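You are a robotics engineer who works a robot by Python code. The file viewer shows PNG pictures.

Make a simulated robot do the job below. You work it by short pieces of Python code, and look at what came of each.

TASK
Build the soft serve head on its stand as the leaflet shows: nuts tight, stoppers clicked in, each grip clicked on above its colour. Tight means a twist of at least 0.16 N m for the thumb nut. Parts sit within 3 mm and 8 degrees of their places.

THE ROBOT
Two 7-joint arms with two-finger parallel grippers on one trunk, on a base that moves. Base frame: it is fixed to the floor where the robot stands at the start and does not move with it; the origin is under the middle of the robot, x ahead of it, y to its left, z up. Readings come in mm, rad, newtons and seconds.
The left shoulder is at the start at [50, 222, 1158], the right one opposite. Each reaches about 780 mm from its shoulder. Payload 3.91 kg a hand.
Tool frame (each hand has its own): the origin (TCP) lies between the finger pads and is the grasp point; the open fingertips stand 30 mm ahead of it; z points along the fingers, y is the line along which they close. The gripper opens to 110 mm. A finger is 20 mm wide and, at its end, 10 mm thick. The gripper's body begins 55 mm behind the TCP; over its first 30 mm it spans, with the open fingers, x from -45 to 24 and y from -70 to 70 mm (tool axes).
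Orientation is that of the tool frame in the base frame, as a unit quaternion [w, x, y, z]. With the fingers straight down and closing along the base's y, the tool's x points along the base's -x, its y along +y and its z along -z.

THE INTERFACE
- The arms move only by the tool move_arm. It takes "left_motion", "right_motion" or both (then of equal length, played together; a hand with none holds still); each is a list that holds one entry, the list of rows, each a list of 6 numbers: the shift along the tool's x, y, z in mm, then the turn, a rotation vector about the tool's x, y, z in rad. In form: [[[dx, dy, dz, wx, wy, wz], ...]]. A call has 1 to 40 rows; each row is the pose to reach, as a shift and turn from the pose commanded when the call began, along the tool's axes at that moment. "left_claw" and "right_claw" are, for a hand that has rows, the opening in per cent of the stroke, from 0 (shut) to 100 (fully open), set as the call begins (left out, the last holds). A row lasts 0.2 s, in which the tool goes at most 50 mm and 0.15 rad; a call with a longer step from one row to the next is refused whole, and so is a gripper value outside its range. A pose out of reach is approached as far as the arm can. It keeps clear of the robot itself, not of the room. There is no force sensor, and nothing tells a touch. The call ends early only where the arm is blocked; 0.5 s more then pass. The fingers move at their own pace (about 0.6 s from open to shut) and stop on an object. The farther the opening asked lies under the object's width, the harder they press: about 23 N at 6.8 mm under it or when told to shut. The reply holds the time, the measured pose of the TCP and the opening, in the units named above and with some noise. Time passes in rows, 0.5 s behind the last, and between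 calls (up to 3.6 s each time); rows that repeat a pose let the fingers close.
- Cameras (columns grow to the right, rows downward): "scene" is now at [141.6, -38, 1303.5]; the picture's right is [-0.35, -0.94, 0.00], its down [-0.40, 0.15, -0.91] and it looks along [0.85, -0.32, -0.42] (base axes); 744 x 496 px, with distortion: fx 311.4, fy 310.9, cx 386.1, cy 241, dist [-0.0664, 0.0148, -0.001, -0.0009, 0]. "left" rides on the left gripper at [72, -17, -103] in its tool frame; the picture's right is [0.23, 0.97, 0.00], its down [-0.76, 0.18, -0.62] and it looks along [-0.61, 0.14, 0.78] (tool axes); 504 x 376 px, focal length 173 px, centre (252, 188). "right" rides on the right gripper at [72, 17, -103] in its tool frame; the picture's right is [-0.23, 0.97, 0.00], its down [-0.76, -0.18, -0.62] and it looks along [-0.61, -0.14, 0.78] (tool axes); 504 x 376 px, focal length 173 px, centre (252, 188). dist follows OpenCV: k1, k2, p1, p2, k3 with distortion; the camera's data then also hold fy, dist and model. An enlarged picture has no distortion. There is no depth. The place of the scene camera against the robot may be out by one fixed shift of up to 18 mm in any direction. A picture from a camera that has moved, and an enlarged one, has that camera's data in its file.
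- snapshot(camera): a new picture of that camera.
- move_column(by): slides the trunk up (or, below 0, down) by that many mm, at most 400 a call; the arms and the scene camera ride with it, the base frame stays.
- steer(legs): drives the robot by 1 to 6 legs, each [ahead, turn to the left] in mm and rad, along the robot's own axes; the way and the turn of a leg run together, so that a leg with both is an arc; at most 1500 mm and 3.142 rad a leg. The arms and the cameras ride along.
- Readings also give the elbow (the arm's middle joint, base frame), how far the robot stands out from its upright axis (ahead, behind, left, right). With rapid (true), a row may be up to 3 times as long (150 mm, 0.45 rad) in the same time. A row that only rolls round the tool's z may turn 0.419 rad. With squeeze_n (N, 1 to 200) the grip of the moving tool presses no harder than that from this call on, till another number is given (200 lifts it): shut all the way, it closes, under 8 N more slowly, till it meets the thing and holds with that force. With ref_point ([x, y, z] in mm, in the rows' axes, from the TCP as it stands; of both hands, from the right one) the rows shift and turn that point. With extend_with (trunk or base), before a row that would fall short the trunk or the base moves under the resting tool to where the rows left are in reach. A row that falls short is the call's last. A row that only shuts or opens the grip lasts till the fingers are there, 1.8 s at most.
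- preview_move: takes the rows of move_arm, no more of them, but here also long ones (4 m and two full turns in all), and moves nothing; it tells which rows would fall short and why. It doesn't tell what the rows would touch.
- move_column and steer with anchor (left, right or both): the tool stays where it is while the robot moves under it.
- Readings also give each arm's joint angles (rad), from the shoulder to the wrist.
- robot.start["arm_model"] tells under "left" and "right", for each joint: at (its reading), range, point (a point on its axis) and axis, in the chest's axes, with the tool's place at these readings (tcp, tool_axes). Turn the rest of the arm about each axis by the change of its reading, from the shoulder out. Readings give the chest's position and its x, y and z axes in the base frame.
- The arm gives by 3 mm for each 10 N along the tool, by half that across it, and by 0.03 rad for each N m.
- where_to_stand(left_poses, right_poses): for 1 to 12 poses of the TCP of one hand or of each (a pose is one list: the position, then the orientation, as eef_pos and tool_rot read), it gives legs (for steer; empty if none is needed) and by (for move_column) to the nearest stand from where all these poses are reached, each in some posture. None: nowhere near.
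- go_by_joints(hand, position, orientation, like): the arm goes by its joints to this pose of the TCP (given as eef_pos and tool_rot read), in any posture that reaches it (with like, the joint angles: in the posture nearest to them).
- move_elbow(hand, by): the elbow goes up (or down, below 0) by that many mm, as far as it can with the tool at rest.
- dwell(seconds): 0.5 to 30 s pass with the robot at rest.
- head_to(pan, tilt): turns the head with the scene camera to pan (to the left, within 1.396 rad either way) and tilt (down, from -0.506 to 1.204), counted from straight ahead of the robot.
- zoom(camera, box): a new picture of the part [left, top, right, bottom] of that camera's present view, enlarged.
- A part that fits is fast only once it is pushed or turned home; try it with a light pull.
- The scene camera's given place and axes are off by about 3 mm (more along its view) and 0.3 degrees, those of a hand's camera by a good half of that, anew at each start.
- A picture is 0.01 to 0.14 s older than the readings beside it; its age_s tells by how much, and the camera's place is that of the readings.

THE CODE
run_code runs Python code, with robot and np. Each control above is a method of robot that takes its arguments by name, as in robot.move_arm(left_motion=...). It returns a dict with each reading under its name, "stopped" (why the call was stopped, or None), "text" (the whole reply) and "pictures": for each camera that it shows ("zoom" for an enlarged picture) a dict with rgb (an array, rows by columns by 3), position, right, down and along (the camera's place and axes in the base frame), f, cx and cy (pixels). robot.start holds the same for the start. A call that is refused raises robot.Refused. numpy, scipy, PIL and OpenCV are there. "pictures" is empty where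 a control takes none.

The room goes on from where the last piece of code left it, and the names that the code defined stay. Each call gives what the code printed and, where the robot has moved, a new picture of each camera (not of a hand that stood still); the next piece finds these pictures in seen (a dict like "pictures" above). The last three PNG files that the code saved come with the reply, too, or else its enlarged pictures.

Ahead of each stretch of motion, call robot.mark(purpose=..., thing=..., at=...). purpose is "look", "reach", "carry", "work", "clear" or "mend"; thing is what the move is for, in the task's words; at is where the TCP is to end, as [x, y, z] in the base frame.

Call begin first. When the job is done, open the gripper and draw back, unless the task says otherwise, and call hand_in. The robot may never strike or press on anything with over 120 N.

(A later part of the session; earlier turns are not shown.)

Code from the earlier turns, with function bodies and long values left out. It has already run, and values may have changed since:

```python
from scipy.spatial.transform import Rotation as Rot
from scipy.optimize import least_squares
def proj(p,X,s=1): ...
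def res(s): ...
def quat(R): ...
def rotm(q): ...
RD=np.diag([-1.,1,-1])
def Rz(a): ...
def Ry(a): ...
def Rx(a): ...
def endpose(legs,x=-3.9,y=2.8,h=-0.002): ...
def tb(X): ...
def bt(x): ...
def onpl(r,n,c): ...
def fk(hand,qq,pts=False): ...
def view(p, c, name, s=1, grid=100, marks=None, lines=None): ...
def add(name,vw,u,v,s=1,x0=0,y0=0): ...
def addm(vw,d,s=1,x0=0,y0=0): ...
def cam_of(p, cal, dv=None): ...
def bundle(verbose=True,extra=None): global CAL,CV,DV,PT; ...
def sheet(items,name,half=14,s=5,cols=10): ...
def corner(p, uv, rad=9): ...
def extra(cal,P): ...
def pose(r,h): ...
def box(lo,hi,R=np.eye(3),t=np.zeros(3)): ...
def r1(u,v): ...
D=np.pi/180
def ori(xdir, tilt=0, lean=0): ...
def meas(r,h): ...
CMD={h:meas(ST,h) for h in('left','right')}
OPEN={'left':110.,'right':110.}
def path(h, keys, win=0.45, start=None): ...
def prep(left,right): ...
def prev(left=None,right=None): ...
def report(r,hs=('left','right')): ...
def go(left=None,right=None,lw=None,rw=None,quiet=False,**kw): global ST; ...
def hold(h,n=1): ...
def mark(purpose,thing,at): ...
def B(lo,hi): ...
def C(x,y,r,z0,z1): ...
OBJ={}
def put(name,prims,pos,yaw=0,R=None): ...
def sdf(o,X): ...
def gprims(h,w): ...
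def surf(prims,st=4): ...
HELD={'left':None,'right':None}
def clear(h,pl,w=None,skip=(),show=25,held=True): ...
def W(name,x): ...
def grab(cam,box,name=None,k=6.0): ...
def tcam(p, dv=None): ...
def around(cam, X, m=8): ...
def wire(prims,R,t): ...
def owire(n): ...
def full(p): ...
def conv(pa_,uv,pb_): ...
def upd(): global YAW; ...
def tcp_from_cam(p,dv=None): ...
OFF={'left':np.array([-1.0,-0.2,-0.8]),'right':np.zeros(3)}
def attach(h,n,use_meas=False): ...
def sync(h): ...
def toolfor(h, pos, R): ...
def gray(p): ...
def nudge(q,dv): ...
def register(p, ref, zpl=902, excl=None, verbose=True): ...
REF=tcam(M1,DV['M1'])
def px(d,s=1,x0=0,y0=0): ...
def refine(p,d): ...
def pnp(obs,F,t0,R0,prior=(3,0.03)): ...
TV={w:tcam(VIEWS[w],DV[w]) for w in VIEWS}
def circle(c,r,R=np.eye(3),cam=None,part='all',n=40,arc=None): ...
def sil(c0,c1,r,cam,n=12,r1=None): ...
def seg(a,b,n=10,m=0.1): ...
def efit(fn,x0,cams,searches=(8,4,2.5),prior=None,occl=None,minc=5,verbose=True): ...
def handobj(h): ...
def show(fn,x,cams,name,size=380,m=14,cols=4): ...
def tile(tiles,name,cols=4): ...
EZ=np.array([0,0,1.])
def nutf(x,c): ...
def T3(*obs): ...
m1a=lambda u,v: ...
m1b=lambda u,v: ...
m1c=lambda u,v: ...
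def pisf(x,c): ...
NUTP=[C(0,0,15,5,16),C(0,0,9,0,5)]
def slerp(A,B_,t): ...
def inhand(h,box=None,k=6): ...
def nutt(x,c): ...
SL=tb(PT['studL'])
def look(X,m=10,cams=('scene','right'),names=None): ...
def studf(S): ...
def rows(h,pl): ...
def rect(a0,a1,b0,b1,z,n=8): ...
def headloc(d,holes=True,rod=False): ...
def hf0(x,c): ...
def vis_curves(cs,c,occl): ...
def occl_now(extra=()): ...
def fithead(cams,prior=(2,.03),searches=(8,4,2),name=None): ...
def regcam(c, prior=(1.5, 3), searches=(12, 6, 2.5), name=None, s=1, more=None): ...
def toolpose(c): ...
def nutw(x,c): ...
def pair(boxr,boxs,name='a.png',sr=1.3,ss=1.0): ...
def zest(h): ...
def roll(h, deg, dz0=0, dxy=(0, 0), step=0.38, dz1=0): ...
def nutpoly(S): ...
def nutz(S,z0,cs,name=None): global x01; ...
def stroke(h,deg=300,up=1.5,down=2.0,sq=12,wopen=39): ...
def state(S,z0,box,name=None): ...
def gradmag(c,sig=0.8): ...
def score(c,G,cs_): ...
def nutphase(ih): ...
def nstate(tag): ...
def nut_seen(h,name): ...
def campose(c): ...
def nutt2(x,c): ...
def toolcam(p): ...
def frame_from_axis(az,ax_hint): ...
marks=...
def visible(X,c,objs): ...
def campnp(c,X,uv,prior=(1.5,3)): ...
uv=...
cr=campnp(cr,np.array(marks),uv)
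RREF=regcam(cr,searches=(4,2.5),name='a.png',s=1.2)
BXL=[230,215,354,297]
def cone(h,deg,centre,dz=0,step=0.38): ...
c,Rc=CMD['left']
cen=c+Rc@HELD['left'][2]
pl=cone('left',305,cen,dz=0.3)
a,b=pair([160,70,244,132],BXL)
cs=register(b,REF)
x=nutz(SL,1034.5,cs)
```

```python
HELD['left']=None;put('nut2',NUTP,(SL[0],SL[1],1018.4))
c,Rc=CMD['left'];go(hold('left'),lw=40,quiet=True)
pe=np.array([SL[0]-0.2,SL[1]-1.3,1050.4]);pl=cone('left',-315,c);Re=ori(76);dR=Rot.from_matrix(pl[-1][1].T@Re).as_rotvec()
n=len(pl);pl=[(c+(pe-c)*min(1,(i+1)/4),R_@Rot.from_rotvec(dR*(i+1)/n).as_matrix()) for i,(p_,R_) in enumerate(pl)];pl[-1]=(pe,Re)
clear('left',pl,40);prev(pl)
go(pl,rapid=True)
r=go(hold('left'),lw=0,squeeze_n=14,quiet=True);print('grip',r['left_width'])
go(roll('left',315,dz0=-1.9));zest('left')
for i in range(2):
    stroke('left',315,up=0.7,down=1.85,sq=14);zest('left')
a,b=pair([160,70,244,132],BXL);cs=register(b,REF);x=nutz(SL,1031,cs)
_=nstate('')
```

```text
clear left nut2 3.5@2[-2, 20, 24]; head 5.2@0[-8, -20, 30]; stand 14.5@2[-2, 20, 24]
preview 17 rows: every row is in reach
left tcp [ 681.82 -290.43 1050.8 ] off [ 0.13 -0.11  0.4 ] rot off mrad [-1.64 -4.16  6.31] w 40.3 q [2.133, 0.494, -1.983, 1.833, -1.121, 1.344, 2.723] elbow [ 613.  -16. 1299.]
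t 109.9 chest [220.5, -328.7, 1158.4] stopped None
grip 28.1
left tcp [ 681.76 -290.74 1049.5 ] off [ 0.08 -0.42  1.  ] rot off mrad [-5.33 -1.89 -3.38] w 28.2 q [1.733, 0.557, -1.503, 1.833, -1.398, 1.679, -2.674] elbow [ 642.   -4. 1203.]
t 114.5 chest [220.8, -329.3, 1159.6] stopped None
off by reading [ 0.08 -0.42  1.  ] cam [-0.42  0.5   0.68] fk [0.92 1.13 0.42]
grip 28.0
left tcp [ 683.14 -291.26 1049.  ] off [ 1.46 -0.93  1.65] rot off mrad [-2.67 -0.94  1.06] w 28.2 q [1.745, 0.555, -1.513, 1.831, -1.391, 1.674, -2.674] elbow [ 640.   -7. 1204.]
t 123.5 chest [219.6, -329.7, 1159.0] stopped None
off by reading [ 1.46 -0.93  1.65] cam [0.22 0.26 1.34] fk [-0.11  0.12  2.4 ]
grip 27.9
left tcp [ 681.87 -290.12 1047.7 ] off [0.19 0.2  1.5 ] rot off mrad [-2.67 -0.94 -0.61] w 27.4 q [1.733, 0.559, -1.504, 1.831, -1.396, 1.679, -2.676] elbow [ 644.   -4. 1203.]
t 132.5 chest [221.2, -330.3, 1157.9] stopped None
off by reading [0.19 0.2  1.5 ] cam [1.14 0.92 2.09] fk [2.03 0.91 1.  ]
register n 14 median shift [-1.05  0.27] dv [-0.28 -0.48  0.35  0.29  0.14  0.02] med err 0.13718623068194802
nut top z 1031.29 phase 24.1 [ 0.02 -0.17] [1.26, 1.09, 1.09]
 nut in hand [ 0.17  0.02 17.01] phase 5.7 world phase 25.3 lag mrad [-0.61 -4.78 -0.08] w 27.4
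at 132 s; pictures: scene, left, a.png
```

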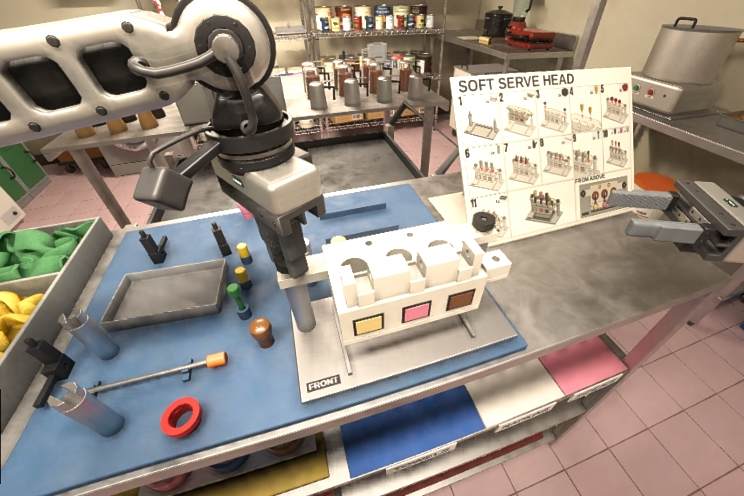

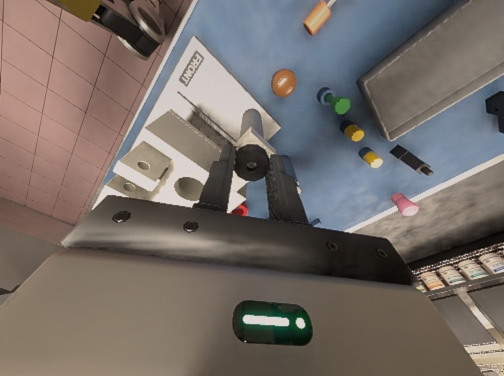

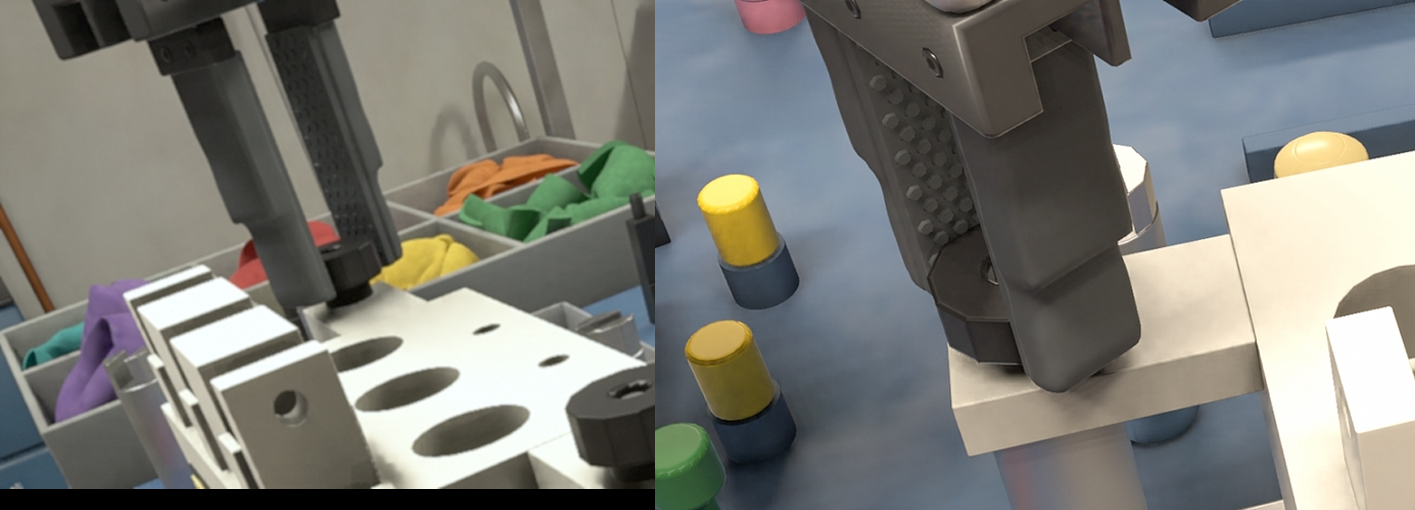

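```python
go(hold('left'),lw=39,quiet=True);go(roll('left',-315,dz0=0.8),quiet=True)
r=go(hold('left'),lw=0,squeeze_n=20,quiet=True);tl=nstate('start')
r=go(roll('left',262,dz0=-1.5));tl+=nstate('262')
b=grab('scene',BXL);cs=register(b,REF);x=nutz(SL,1030.3,cs);tile(tl,'a.png')
```

```text
start nut in hand [ 0.73 -0.08 16.84] phase -8.6 world phase 24.6 lag mrad [3.53 2.13 5.08] w 27.1
left tcp [ 683.06 -289.96 1046.  ] off [1.38 0.37 0.5 ] rot off mrad [-8.   -0.14  7.17] w 27.1 q [1.782, 0.562, -1.564, 1.834, -1.37, 1.632, -1.752] elbow [ 638.   -3. 1213.]
t 141.3 chest [221.7, -330.3, 1157.2] stopped None
262 nut in hand [ 0.8  -0.03 16.57] phase -7.8 world phase 1.8 lag mrad [7.17 3.37 6.06] w 27.1
register n 11 median shift [-1.39 -1.43] dv [ 0.36 -0.27 -0.73 -0.38  0.14  0.61] med err 0.15528339566158422
nut top z 1030.30 phase 4.1 [-0.15 -0.15] [2.27, 2.14, 2.16]
at 141 s; pictures: scene, left, a.png
```

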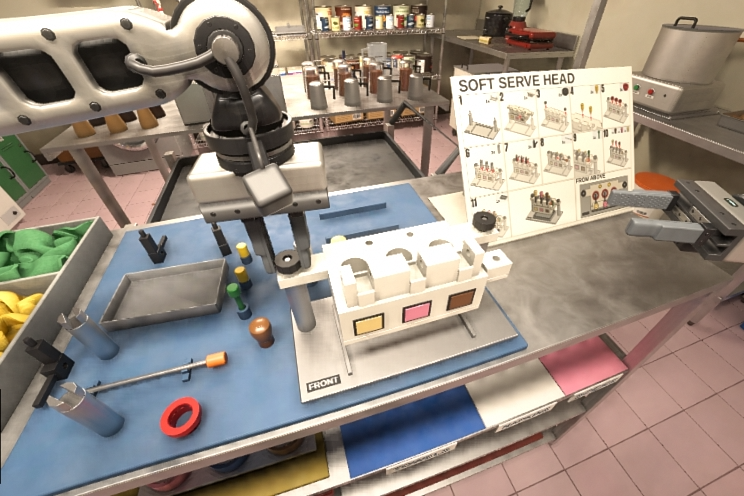

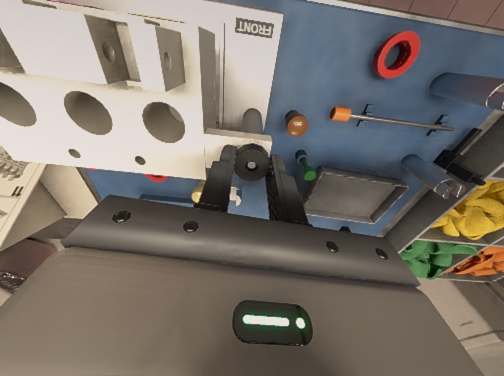

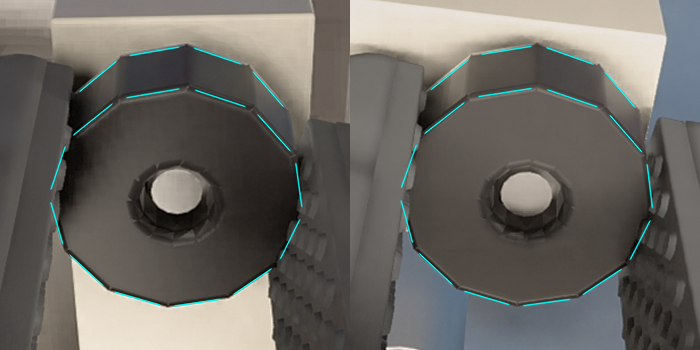

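```python
r=go(roll('left',20));tl=nstate('282');tile(tl,'a.png')
```

```text
left tcp [ 681.33 -289.09 1045.  ] off [-0.36  1.24 -0.5 ] rot off mrad [-2.29 -1.66  6.23] w 28.3 q [1.759, 0.56, -1.538, 1.838, -1.381, 1.655, -2.093] elbow [ 640.   -4. 1208.]
t 142.4 chest [221.4, -330.0, 1157.2] stopped None
282 nut in hand [-1.29  0.01 16.37] phase 11.6 world phase 22.4 lag mrad [6.23 3.49 4.76] w 28.3
at 142 s; pictures: scene, left, a.png
```

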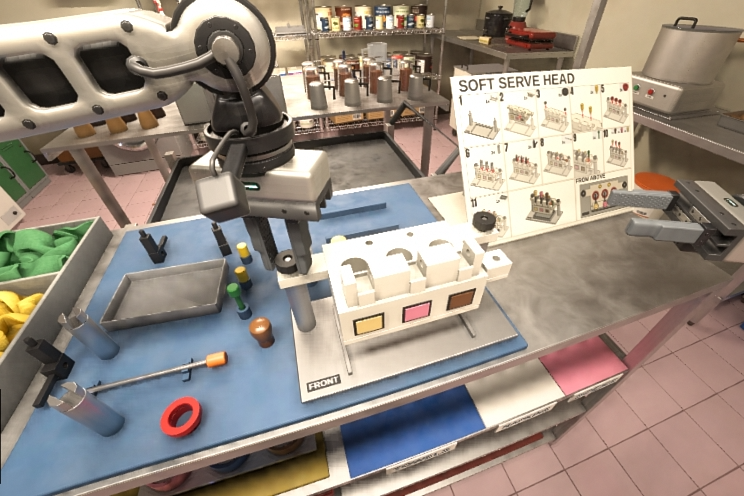

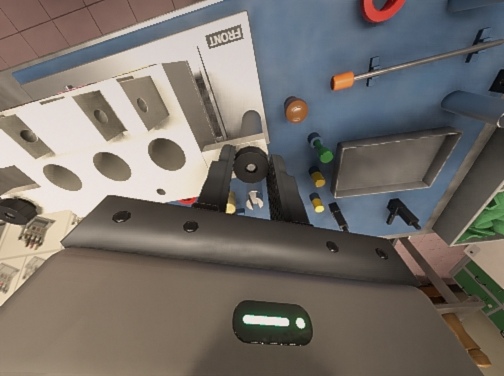

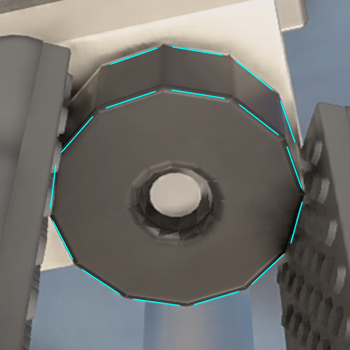

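```python
r=go(roll('left',24),lw=0,squeeze_n=200);tl=nstate('306');tile(tl,'a.png')
```

```text
left tcp [ 680.36 -291.55 1046.  ] off [-1.33 -1.22  0.5 ] rot off mrad [-3.02  3.3   1.16] w 28.3 q [1.742, 0.559, -1.525, 1.834, -1.393, 1.663, -2.515] elbow [ 642.   -6. 1204.]
t 143.4 chest [220.0, -329.9, 1158.8] stopped None
306 nut in hand [-0.32 -0.   16.03] phase -12.2 world phase 22.2 lag mrad [ 1.16 -1.07  3.57] w 28.3
at 143 s; pictures: scene, left, a.png
```

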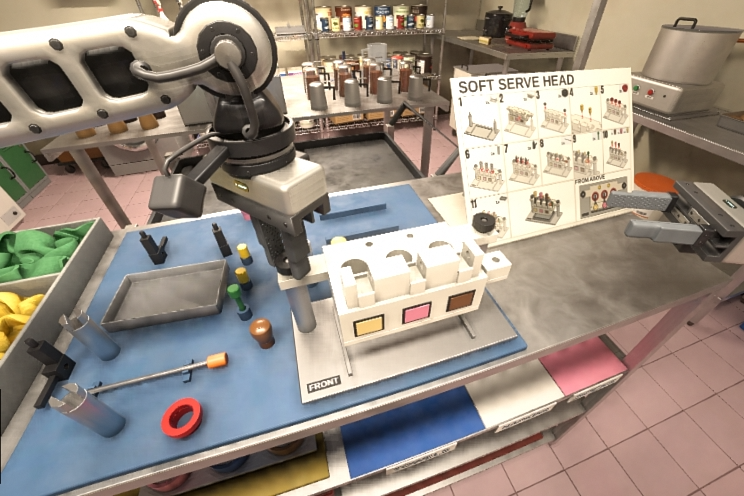

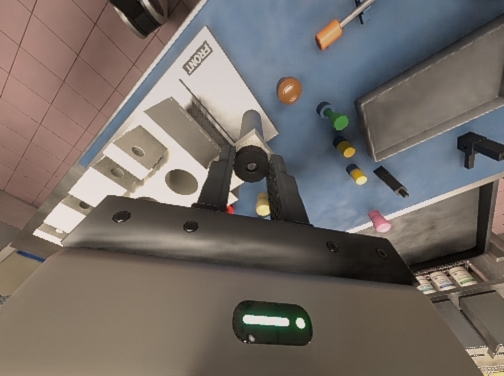

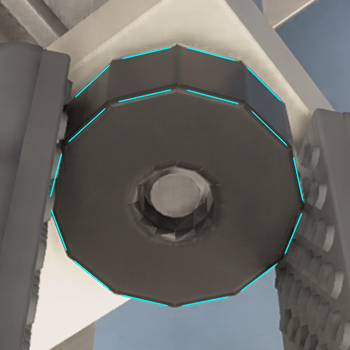

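```python
put('nut2',NUTP,(SL[0],SL[1],1013.5))
def stf(x,c):
    # x: u,v,ztop,r,zholder,rholder
    p=np.array([x[0],x[1],x[2]]);hh=np.array([x[0],x[1],x[4]]);b=np.array([x[0],x[1],x[6]])
    return sil(p-EZ*2,hh+EZ*2,x[3],c,10)+[circle(p-EZ*.3,x[3]-.6,cam=c,part='far',arc=1.0),circle(hh,x[3],cam=c,part='near')]+sil(hh-EZ*1,b+EZ,x[5],c,8)+[circle(b,x[5],cam=c,part='near')]
tl=[];STP={}
for k in('st1','st2'):
    cams=[TV['M0'],TV['M1']]+([RREF,TV['MR1']] if k=='st1' else [TV['ML1']]);x=efit(stf,[*tb(PT[k]),7.3,909,8,895],cams,(7,4,2),prior=[2,2,2,1,2,1,2]);STP[k]=x;tl+=show(stf,x,cams[:3],None,300,14)
def grf(x,c):
    p=np.array([x[0],x[1],x[2]]);k_=np.array([x[0],x[1],x[4]]);hh=np.array([x[0],x[1],x[6]])
    return sil(p-EZ*2,k_+EZ*2,x[3],c,8)+[circle(p-EZ*.3,x[3]-.6,cam=c,part='far',arc=1.0),circle(k_+EZ*.3,x[3]-.6,cam=c,part='near',arc=1)]+sil(k_-EZ*10,hh+EZ*3,x[5],c,10)+[circle(hh,8,cam=c,part='near')]
cams=[TV['M0'],TV['M1'],TV['ML1']];GRN=efit(grf,[*tb(PT['green']),7.5,943,3.5,909],cams,(7,4,2),prior=[2,2,2,1,2,1,2]);tl+=show(grf,GRN,cams,None,300,14)
tile(tl,'a.png',5)
```

```text
efit [ 851.4  -202.35  931.49    7.85  910.34    8.93  894.34] n [96, 96, 95, 80] inl 0.92
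efit [ 791.11 -202.91  931.52    7.82  910.41    8.9   894.37] n [96, 96, 69] inl 0.97
efit [ 730.97 -203.5   956.32    8.03  942.58    3.83  911.2 ] n [96, 94, 93] inl 0.87
at 143 s; pictures: a.png
```

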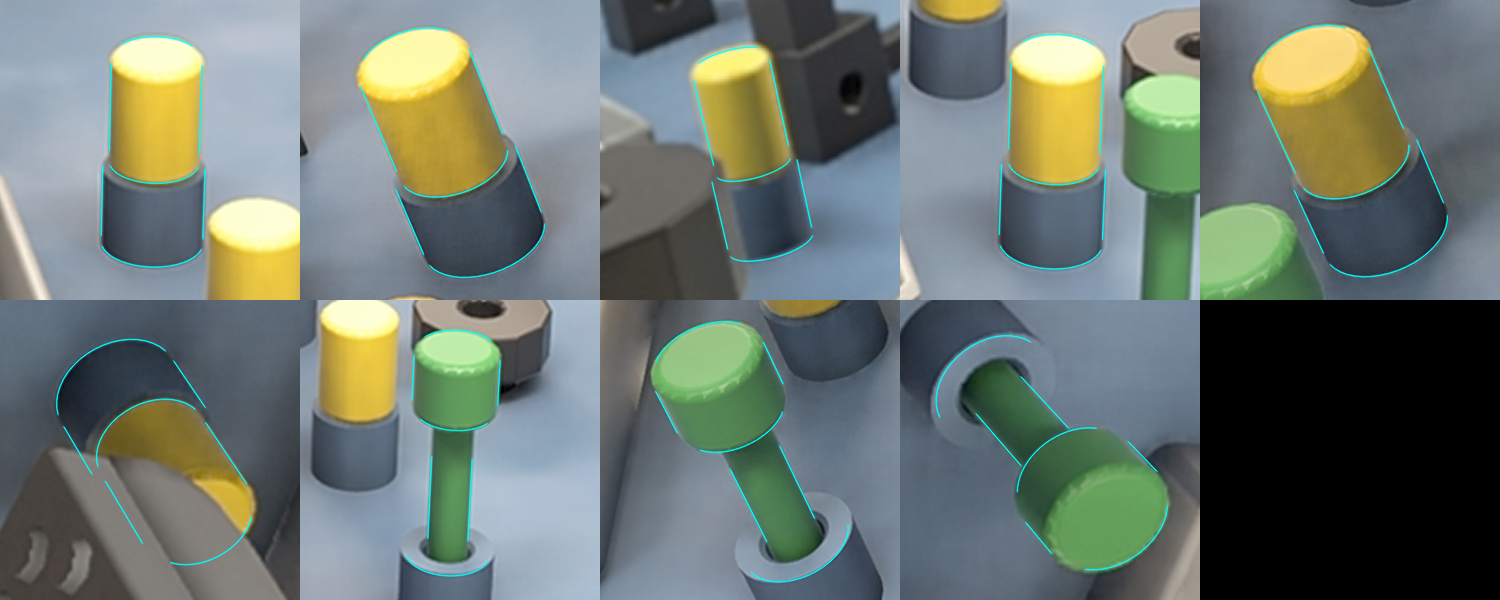

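```python
Z0=894.5
STOPP=[C(0,0,7.9,0,21.5),C(0,0,4,-14,0)]
for k in STP: put(k,STOPP,(*STP[k][:2],910));put('h'+k,[C(0,0,9,0,15)],(*STP[k][:2],Z0))
put('green',[C(0,0,8,47.5,61.5),C(0,0,3.8,0,47.5)],(*GRN[:2],894.8));put('hgreen',[C(0,0,9,0,16)],(730.4,-203.9,Z0))
c,Rc=CMD['left'];Rn=ori(180);pn=W('st2',(0,0,33))
pl=path('left',[(c+[0,0,30],None,120),(pn+[-30,-20,120],slerp(Rc,Rn,.8)),(pn+[0,0,42],Rn,150)])
clear('left',pl,40,show=25);pl2=path('left',[(pn,Rn,80)],start=pl[-1]);clear('left',pl2,34);prev(pl+pl2)
```

```text
clear left nut2 4.0@0[2, 20, 24]; head 7.6@0[2, 20, 30]; stand 14.1@3[8, -30, 30]
clear left tray 6.9@4[-8, 27, 30]; hst2 8.9@4[-2, 17, 30]; st2 9.2@3[2, -17, 16]; table 18.0@4[-8, 17, 30]
preview 17 rows: every row is in reach
at 143 s; pictures: scene
```

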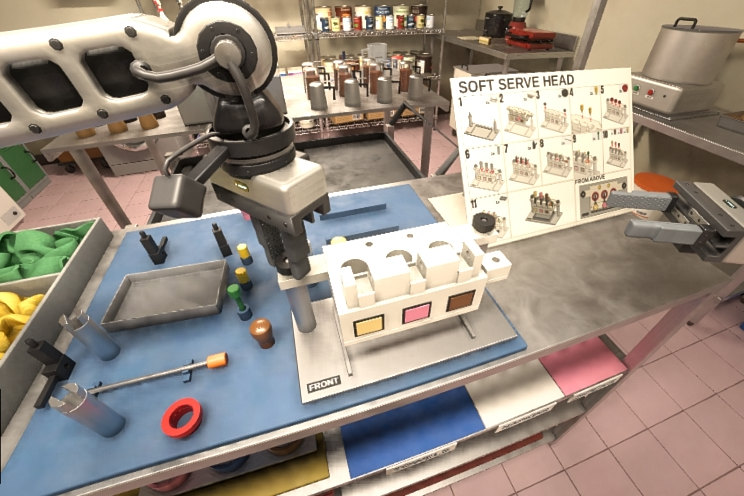

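```python
print(T3(m1a(1252,797),('ML1',1328,764),('M0',624,456)),T3(m1a(559,923),('ML1',1740,797),('M0',204,490)),T3(m1a(721,643),('ML1',1591,1001),('M0',207,363)),T3(m1a(1307,553),('M0',579,338)))
mark('clear','second thumb nut',c+[0,0,30])
go(hold('left'),lw=40,quiet=True)
mark('reach','stopper',pn)
r=go(pl)
def stop_seen(name,h='left',box=[210,105,294,167]):
    c=tcam(grab(h,box));o=OBJ[name];G=gradmag(c,1.2)
    fn=lambda x,cc:stf([x[0],x[1],931.5,7.85,910.3,8.9,894.4],cc)
    best=max((score(c,G,fn([o['t'][0]+a,o['t'][1]+b],c)),a,b) for a in np.arange(-4,4.1,.5) for b in np.arange(-4,4.1,.5))
    x=efit(fn,o['t'][:2]+best[1:],[c],(4,2));show(fn,x,[c],'a.png',400,60);p,R=toolpose(c)
    print('part minus hand',x-p[:2],'hand by cam',p-CMD[h][0]);return x-p[:2]
d=stop_seen('st2')
```

```text
(array([ 746.8 , -167.14,  916.07]), array([0.65, 0.38, 0.45])) (array([756.7 ,  -8.8 , 915.67]), array([0.22, 0.13, 0.11])) (array([852.26, -15.22, 916.59]), array([0.1 , 0.07, 0.04])) (array([ 843.73, -172.53,  915.12]), array([0.16, 0.16]))
left tcp [ 793.48 -203.02  984.7 ] off [ 2.37 -0.11 -0.3 ] rot off mrad [-0.42  5.99 -3.19] w 40.6 q [1.649, 0.707, -1.634, 1.534, -1.506, 1.562, -2.112] elbow [ 628.   36. 1177.]
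t 146.8 chest [219.9, -329.8, 1158.5] stopped None
efit [ 790.56 -204.01] n [96] inl 0.75
part minus hand [-1.83 -2.32] hand by cam [ 1.28  1.22 -0.08]
at 147 s; pictures: scene, left, a.png
```

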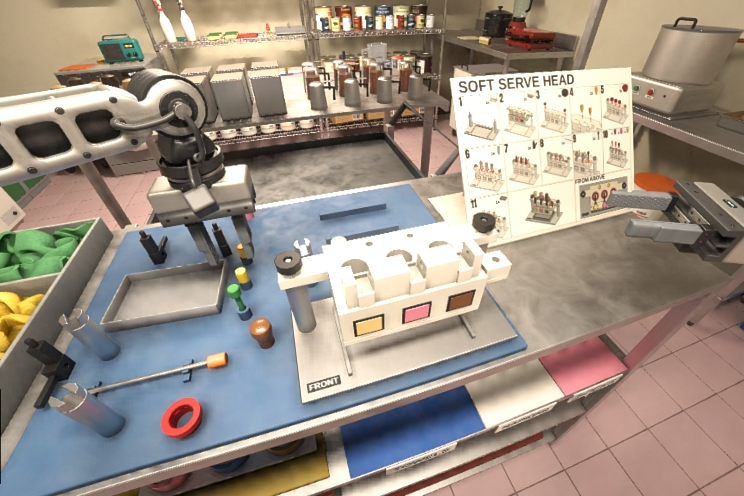

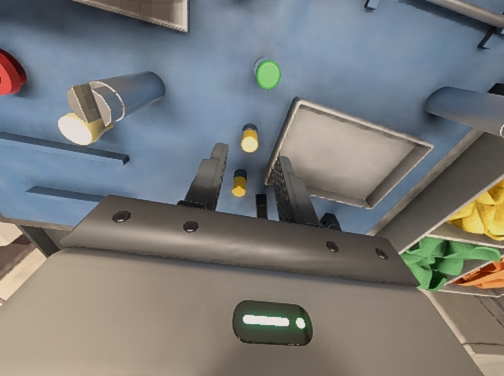

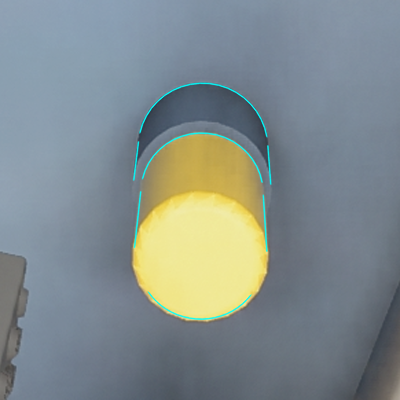

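```python
VP3=tcam(grab('left',[55,62,170,150]));VTR=tcam(grab('left',[260,90,440,215],None,3))
put('tray',[B((-49,-80,0),(49,80,21.5))],(799.9,-90.9,Z0),-0.06)
c,Rc=CMD['left']
r=go(path('left',[(c+[d[0],d[1],-15],None,70),(c+[d[0],d[1],-42.3],None,70)]),lw=32)
r=go(hold('left'),lw=0)
def stoph(x,c):
    # top centre x,y,z and lean in the tool frame
    Rf=Rot.from_rotvec([0,x[3],0]).as_matrix()@RD;p=x[:3];dn=-Rf[:,2]
    return sil(p+dn*2,p+dn*19,7.85,c,10)+[circle(p+dn*.3,7.3,Rf,c,'far',arc=1.1),circle(p+dn*21.2,7.85,Rf,c,'near',arc=1.1)]
def stop_in(h,name):
    ih=inhand(h,[210,130,294,192]);G=gradmag(ih,1.2)
    best=max((score(ih,G,stoph(np.array([a,0,z,0]),ih)),a,z) for a in np.arange(-3,3,.4) for z in np.arange(9,14,.5))
    x=efit(stoph,[best[1],0,best[2],0],[ih],(4,2),prior=[2,.5,1,.004]);show(stoph,x,[ih],'a.png',400,50)
    HELD[h]=(name,RD,np.array([x[0],0,x[2]+21.4]));return x
x=stop_in('left','st2')
```

```text
left tcp [ 790.8  -204.81  941.5 ] off [ 1.52  0.42 -1.2 ] rot off mrad [-0.42  5.99 -3.19] w 32.3 q [1.573, 0.7, -1.662, 1.538, -1.562, 1.482, -2.1] elbow [ 633.   33. 1158.]
t 148.3 chest [219.9, -329.8, 1158.5] stopped None
left tcp [ 790.88 -204.6   941.4 ] off [ 1.59  0.63 -1.3 ] rot off mrad [-0.42  5.99 -3.19] w 14.5 q [1.573, 0.7, -1.662, 1.538, -1.562, 1.482, -2.1] elbow [ 633.   33. 1158.]
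t 148.8 chest [219.9, -329.8, 1158.5] stopped None
efit [ 0.55 -0.22  9.49 -0.  ] n [49] inl 0.91
at 149 s; pictures: scene, left, a.png
```

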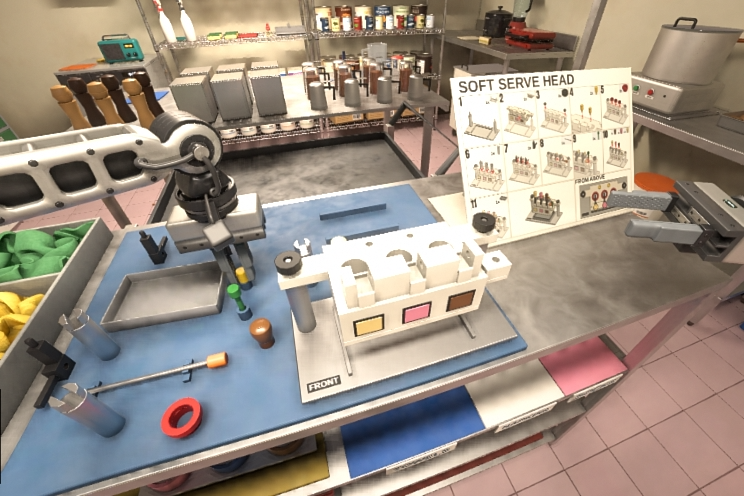

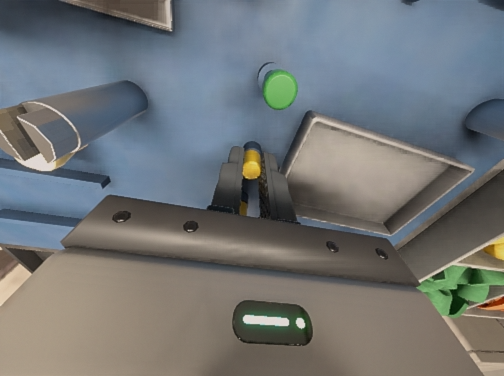

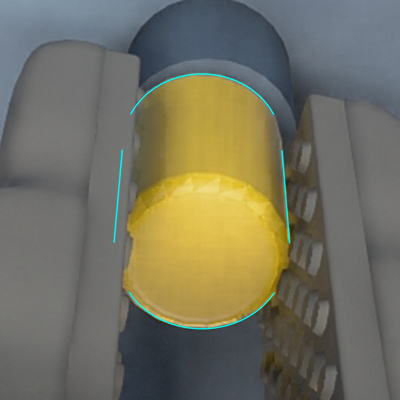

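```python
OFF['left']=np.array([0.8,0.6,0.3])
H1=W('head',(16.1,27.5,0));H2=W('head',(16.1,-27.5,0))
p1,Rs=toolfor('left',H1+[0,0,18],np.eye(3));c,Rc=CMD['left'];print(Rs[:,0])
pl=path('left',[(c+[0,0,45],None,110),((770,-270,1075),None),(p1+[10,15,22],Rs),(p1,Rs,80)])
clear('left',pl,15,skip=('hst2',));prev(pl)
```

```text
[-1.  0.  0.]
clear left st2>head 3.7@11[-3, 2, 45]; st2>table 7.6@0[-3, 0, 45]; tray 16.9@0[-8, 18, 30]; head 18.6@11[-8, 18, 30]; table 22.5@0[-8, 8, 30]
preview 12 rows: every row is in reach
at 149 s; pictures: scene
```

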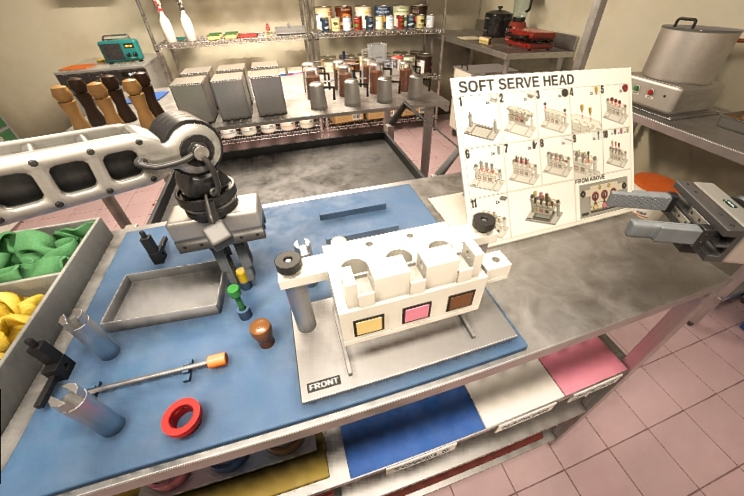

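```python
mark('carry','stopper',p1)
r=go(pl);sync('left')
def views(X,rad=30,side=True):
    # scene and side pictures round X, each registered to the head
    X=np.asarray(X);pts=[X+[a,b,z] for a in(-rad,rad) for b in(-rad,rad) for z in(-rad,rad)]+[W('head',(a,b,0)) for a in(-80,30) for b in(-85,85)]
    cs=tcam(grab('scene',around('scene',pts,2)),DV['M1']);cs=regcam(register(cs,REF,verbose=False),prior=(.5,1),searches=(5,2.5))
    if not side: return cs,None
    p=grab('right',around('right',pts,2));q=dict(p)
    for k in('position','right','down','along'): q[k]=RREF[k]
    return cs,regcam(q,prior=(.7,1.5),searches=(5,2.5))
cs,cr=views(H1+[0,0,15])
def pinf(x,c):
    b=x[:3];return sil(b-EZ*2,b-EZ*(x[4]-3),x[3],c,10)+[circle(b,7.85,cam=c,part='near'),circle(b-EZ*x[4],x[5],cam=c,part='near',arc=1)]+sil(b+EZ*1,b+EZ*18,7.85,c,10)
b0=OBJ['st2']['t'];x=efit(pinf,[*b0,3.8,13,3],[cs,cr],(10,5,2.5),prior=[2,2,2,.5,2,1],occl=[handobj('left')]);print('vs hole',x[:3]-H1)
show(lambda x,c:pinf(x,c)+[circle(H1,4.53)],x,[cs,cr],'a.png',550,30)
```

```text
left tcp [ 698.51 -386.65 1062.4 ] off [-0.67  1.26  0.73] rot off mrad [-2.41  5.85 -3.19] w 14.5 q [1.794, 0.22, -1.548, 1.461, -1.358, 1.663, -1.681] elbow [ 651. -104. 1224.]
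t 151.7 chest [219.9, -329.7, 1155.7] stopped None
efit [-0.58  0.17 -1.7  -0.63 -3.14 -0.66] n [319] inl 0.95
efit [-0.08 -0.08  0.05 -0.08 -0.33 -0.31] n [392] inl 0.80
efit [ 699.01 -386.84 1030.83    3.63   14.2     3.65] n [51, 44] inl 0.87
vs hole [-0.42  0.47 17.75]
at 152 s; pictures: scene, left, a.png
```

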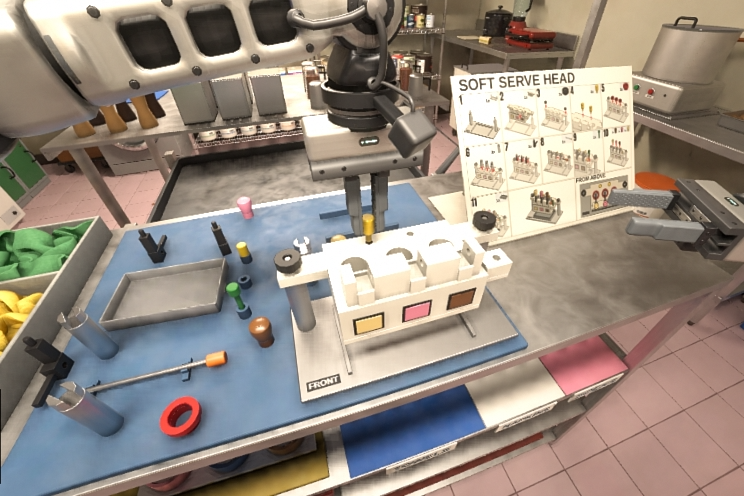

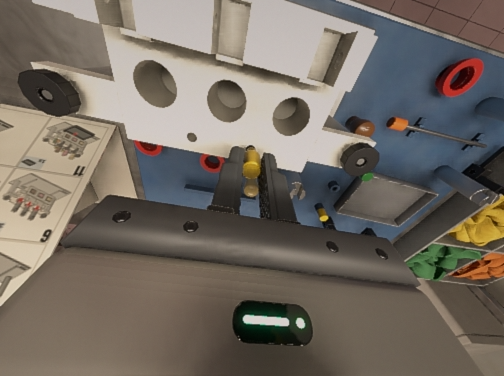

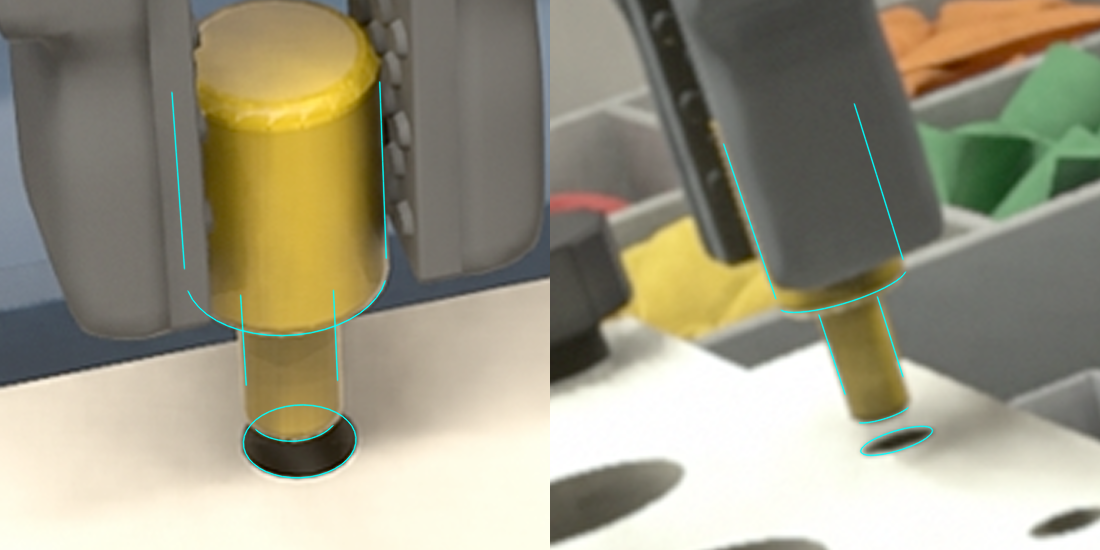

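```python
c,Rc=CMD['left']
r=go(path('left',[(c+[.4,-.45,-1.5],None,15),(c+[.4,-.45,-9],None,20)]));_=zest('left')
```

```text
left tcp [ 700.14 -388.24 1052.9 ] off [0.56 0.12 0.23] rot off mrad [-0.42  5.99 -3.19] w 14.5 q [1.777, 0.22, -1.559, 1.464, -1.372, 1.648, -1.682] elbow [ 651. -103. 1215.]
t 152.8 chest [219.9, -329.7, 1155.7] stopped None
off by reading [0.56 0.12 0.23] cam [-0.51  0.35 -0.41] fk [ 0.53  0.89 -0.23]
at 153 s; pictures: scene, left
```

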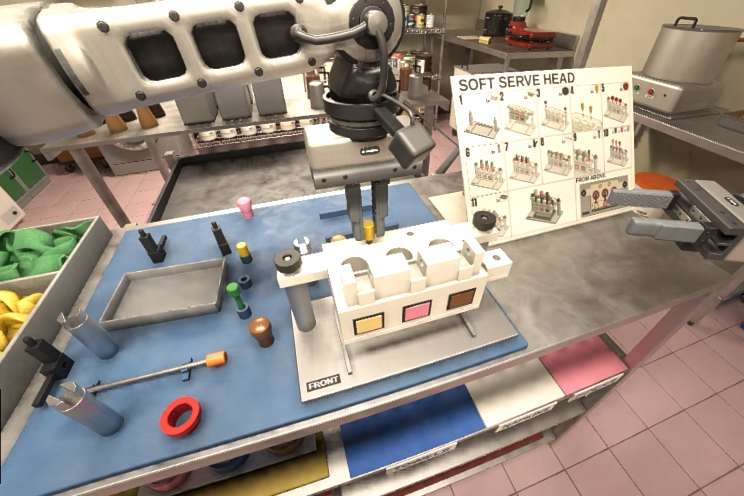

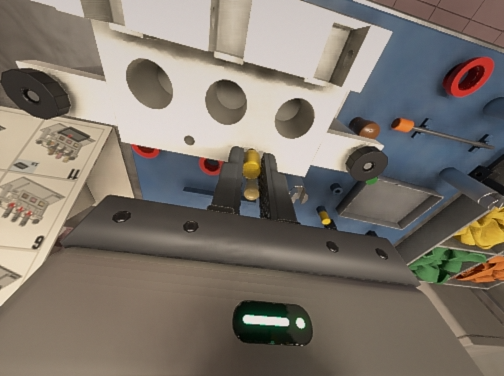

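```python
c,Rc=CMD['left'];mark('work','stopper',c+[0,0,-13.3])
r=go(path('left',[(c+[0,0,-13.3],None,18)]));_=zest('left')
cs,cr=views(H1+[0,0,15])
def bodyf(x,c):
    b=x[:3];return [circle(b+EZ*.1,7.85,cam=c,part='near'),circle(b+EZ*21.1,7.3,cam=c,part='far',arc=1)]+sil(b+EZ*1,b+EZ*18,7.85,c,10)
x=efit(bodyf,H1+[0,0,1],[cs,cr],(10,5,2.5),prior=[.3,.3,3],occl=[handobj('left')]);print('vs hole',x[:3]-H1)
show(lambda x,c:[circle(H1,7.85,cam=c,part='near'),circle(H1+EZ*21.3,7.5,cam=c,part='far')],x,[cs,cr],'a.png',550,40)
```

```text
left tcp [ 699.  -388.7 1045.7] off [-0.58 -0.34  6.33] rot off mrad [-6.13  1.58 -5.18] w 14.5 q [1.765, 0.225, -1.566, 1.477, -1.384, 1.632, -1.677] elbow [ 650. -102. 1212.]
t 154.2 chest [219.8, -330.2, 1157.3] stopped None
off by reading [-0.58 -0.34  6.33] cam [-1.65 -0.31  5.82] fk [0.26 0.42 7.76]
efit [-0.47 -0.18 -0.92 -0.46 -1.78  0.16] n [308] inl 0.95
efit [-0.86 -0.08  0.01  0.46 -1.18 -0.31] n [361] inl 0.85
efit [ 699.47 -387.34 1013.81] n [37, 6] inl 0.63
vs hole [ 0.04 -0.02  0.73]
at 154 s; pictures: scene, left, a.png
```

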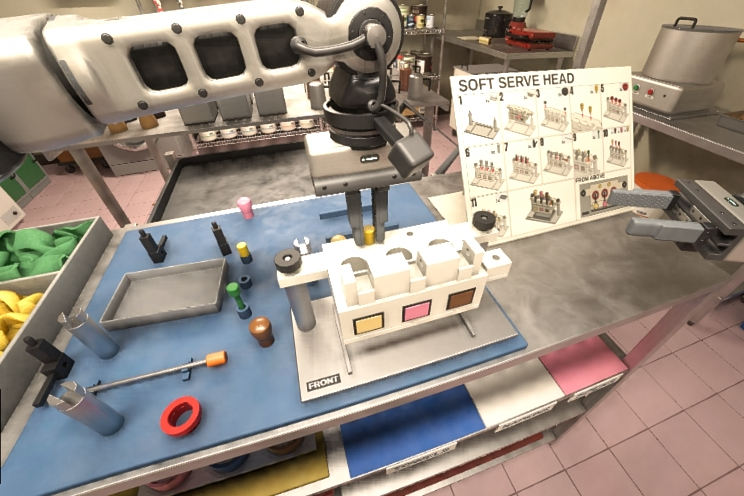

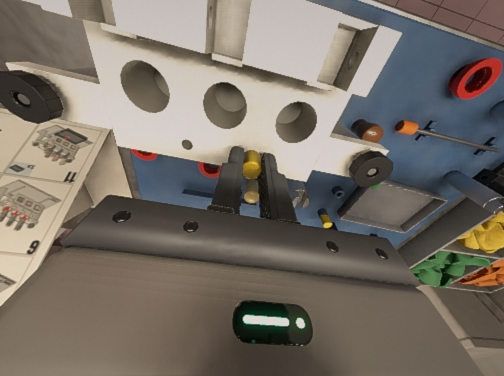

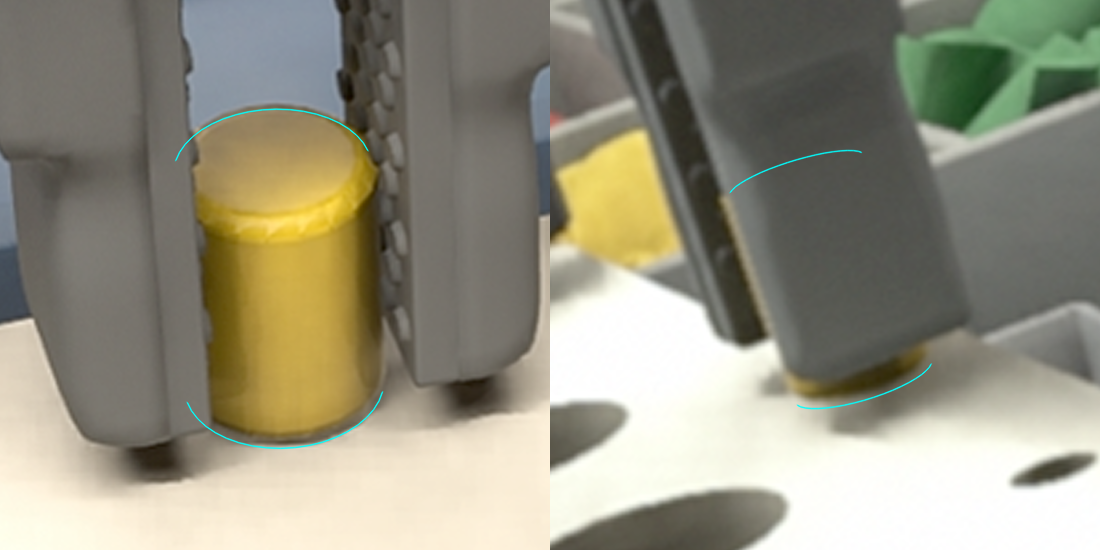

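```python
c,Rc=CMD['left']
r=go(path('left',[(c+[0,0,8.4],None,25)]));_=zest('left')
def stopcheck(Hh):
    cs,_=views(Hh+[0,0,15],side=False)
    x=efit(bodyf,Hh+[0,0,1],[cs],(10,5,2.5),prior=[.1,.1,3],occl=[handobj('left')]);print('vs hole',x[:3]-Hh)
    show(lambda x,c:[circle(Hh,7.85,cam=c,part='near'),circle(Hh+EZ*21.3,7.5,cam=c,part='far')],x,[cs],'a.png',450,40)
stopcheck(H1)
```

```text
left tcp [ 699.12 -388.89 1045.7 ] off [-0.46 -0.52 -2.07] rot off mrad [-0.56  7.98 -5.18] w 14.5 q [1.765, 0.22, -1.564, 1.471, -1.381, 1.639, -1.679] elbow [ 651. -104. 1214.]
t 155.2 chest [219.4, -330.2, 1156.7] stopped None
off by reading [-0.46 -0.52 -2.07] cam [-0.77  0.78 -1.15] fk [-0.88 -0.14 -0.94]
efit [-0.72  0.   -2.04 -0.6  -3.82 -0.51] n [311] inl 0.94
efit [ 699.41 -387.34 1013.9 ] n [37] inl 0.62
vs hole [-0.02 -0.03  0.82]
at 155 s; pictures: scene, a.png
```

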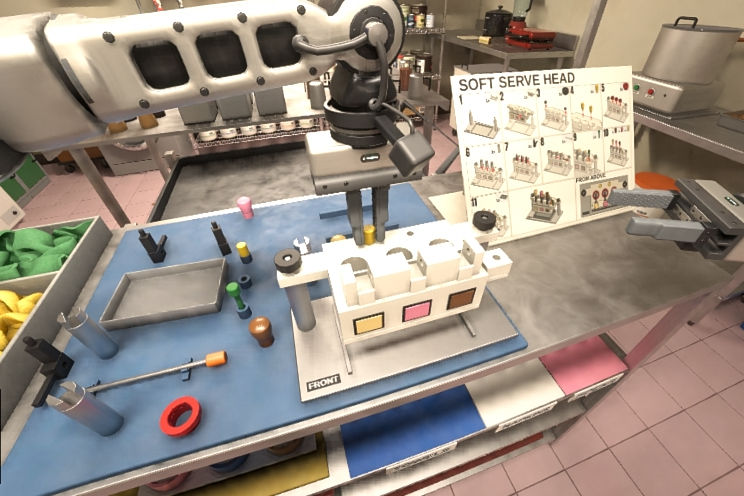

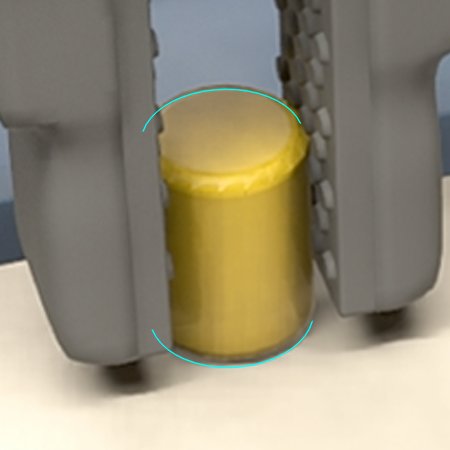

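```python
c,Rc=CMD['left']
r=go([(c+[0,0,1.2],Rc)]);_=zest('left');stopcheck(H1)
```

```text
left tcp [ 699.12 -388.89 1045.7 ] off [-0.46 -0.52 -3.27] rot off mrad [-0.56  7.98 -5.18] w 14.5 q [1.765, 0.22, -1.564, 1.471, -1.381, 1.639, -1.679] elbow [ 651. -104. 1214.]
t 155.5 chest [219.5, -330.3, 1156.8] stopped None
off by reading [-0.46 -0.52 -3.27] cam [-0.76  0.69 -2.35] fk [-0.78 -0.27 -2.13]
efit [-0.41  0.01 -1.66 -0.61 -2.92 -0.57] n [305] inl 0.96
efit [ 699.4  -387.38 1013.91] n [37] inl 0.62
vs hole [-0.03 -0.07  0.83]
at 156 s; pictures: scene, a.png
```

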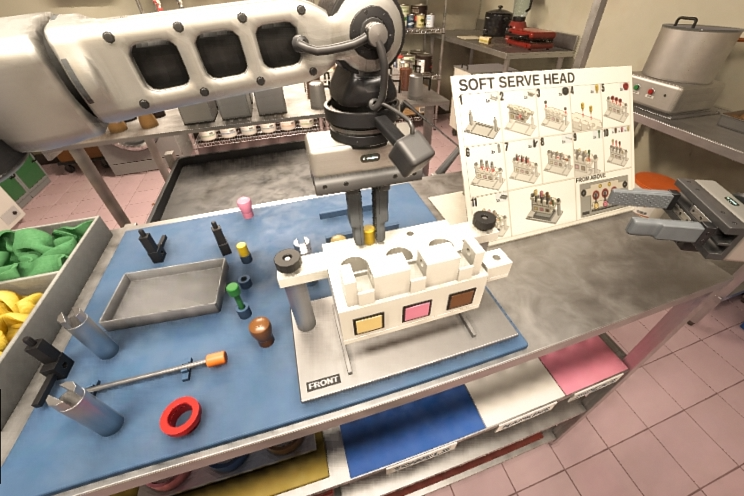

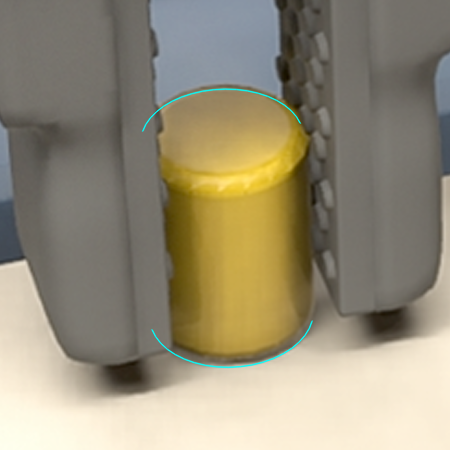

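```python
put('st2',STOPP,H1+[0,0,.6]);HELD['left']=None
c,Rc=CMD['left'];Rn=ori(175);pn=W('st1',(0,0,33.5))+[-1.2,-1.5,0]
pl=path('left',[(c+[0,0,35],None,120),((790,-265,1065),Rn),(pn+[0,0,75],Rn),(pn+[0,0,42],Rn,150)])
clear('left',pl,30,show=25);pl2=path('left',[(pn,Rn,80)],start=pl[-1]);clear('left',pl2,30);prev(pl+pl2)
```

```text
clear left st2 6.2@0[2, 15, 20]; head 11.2@0[-8, 25, 30]; l3 18.7@10[-10, 25, 24]; st1 24.6@10[-2, 15, 30]
clear left tray 4.7@4[8, 25, 30]; st1 5.5@3[-2, 15, 20]; hst1 6.0@4[-2, 15, 30]; l3 14.5@3[-10, 30, -5]; table 18.5@4[-8, 15, 30]
preview 16 rows: every row is in reach
at 156 s; pictures: scene
```

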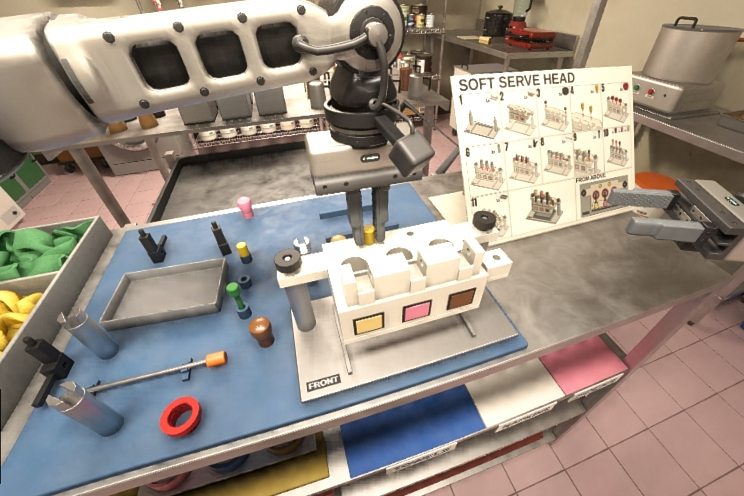

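```python
def clear(h,pl,w=None,skip=(),show=18,held=True,start=True):
    w=OPEN[h] if w is None else w;S=surf(gprims(h,w));res={}
    sets=[('',S)]
    if HELD[h] and held:
        n,Rr,tr=HELD[h];sets.append((n+'>',surf(OBJ[n]['pr'],3)@Rr.T+tr));skip=tuple(skip)+(n,)
    objs={k:o for k,o in OBJ.items() if k not in skip}
    oh='right' if h=='left' else 'left';objs['otherhand']=dict(pr=gprims(oh,OPEN[oh]),t=CMD[oh][0],R=CMD[oh][1])
    dense=[(0,)+tuple(pl[0])]
    for i in range(1,len(pl)):
        m=int(np.linalg.norm(pl[i][0]-pl[i-1][0])/14)+1
        dense+=[(i,pl[i-1][0]+(pl[i][0]-pl[i-1][0])*t,slerp(pl[i-1][1],pl[i][1],t)) for t in np.arange(1,m+1)/m]
    for i,p,R in dense:
        for tag,S_ in sets:
            X=S_@R.T+p
            for k,o in objs.items():
                if k not in('table','shelf','bin','leaflet','head','stand','otherhand','rod') and np.linalg.norm(X[::20]-o['t'],axis=1).min()>160: continue
                d=sdf(o,X);j=d.argmin()
                if d[j]<res.get(tag+k,(1e9,))[0]: res[tag+k]=(d[j],i,S_[j])
    print('clear',h,len(pl),'rows;','; '.join('%s %.1f@%d%s'%(k,v[0],v[1],np.round(v[2]).astype(int).tolist()) for k,v in sorted(res.items(),key=lambda a:a[1][0]) if v[0]<show))
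    return res
def safe(h,pl,w=None,skip=(),mid=10,ends=2.5,pv=True,**kw):
    res=clear(h,pl,w,skip,**kw)
    for k,(d,i,_) in res.items():
        lim=ends if (i<3 or i>len(pl)-4) else mid
        assert d>=lim,('too close',k,d,i)
    if pv:
        r=robot.preview_move(**{h+'_motion':[rows(h,pl)]});assert 'every row is in reach' in r['text'],r['text']
mark('clear','stopper',c+[0,0,35])
go(hold('left'),lw=30,quiet=True)
mark('reach','second stopper',pn)
r=go(pl);d=stop_seen('st1')
```

```text
left tcp [ 850.09 -203.48  987.2 ] off [-0.11  0.37  1.7 ] rot off mrad [-1.95 -2.05  1.86] w 29.5 q [1.627, 0.572, -1.609, 1.208, -1.524, 1.578, -2.382] elbow [ 645.   -1. 1172.]
t 158.8 chest [219.8, -330.0, 1161.1] stopped None
efit [ 851.82 -203.59] n [93] inl 0.82
part minus hand [ 0.1  -0.26] hand by cam [1.52 0.52 0.62]
at 159 s; pictures: scene, left, a.png
```

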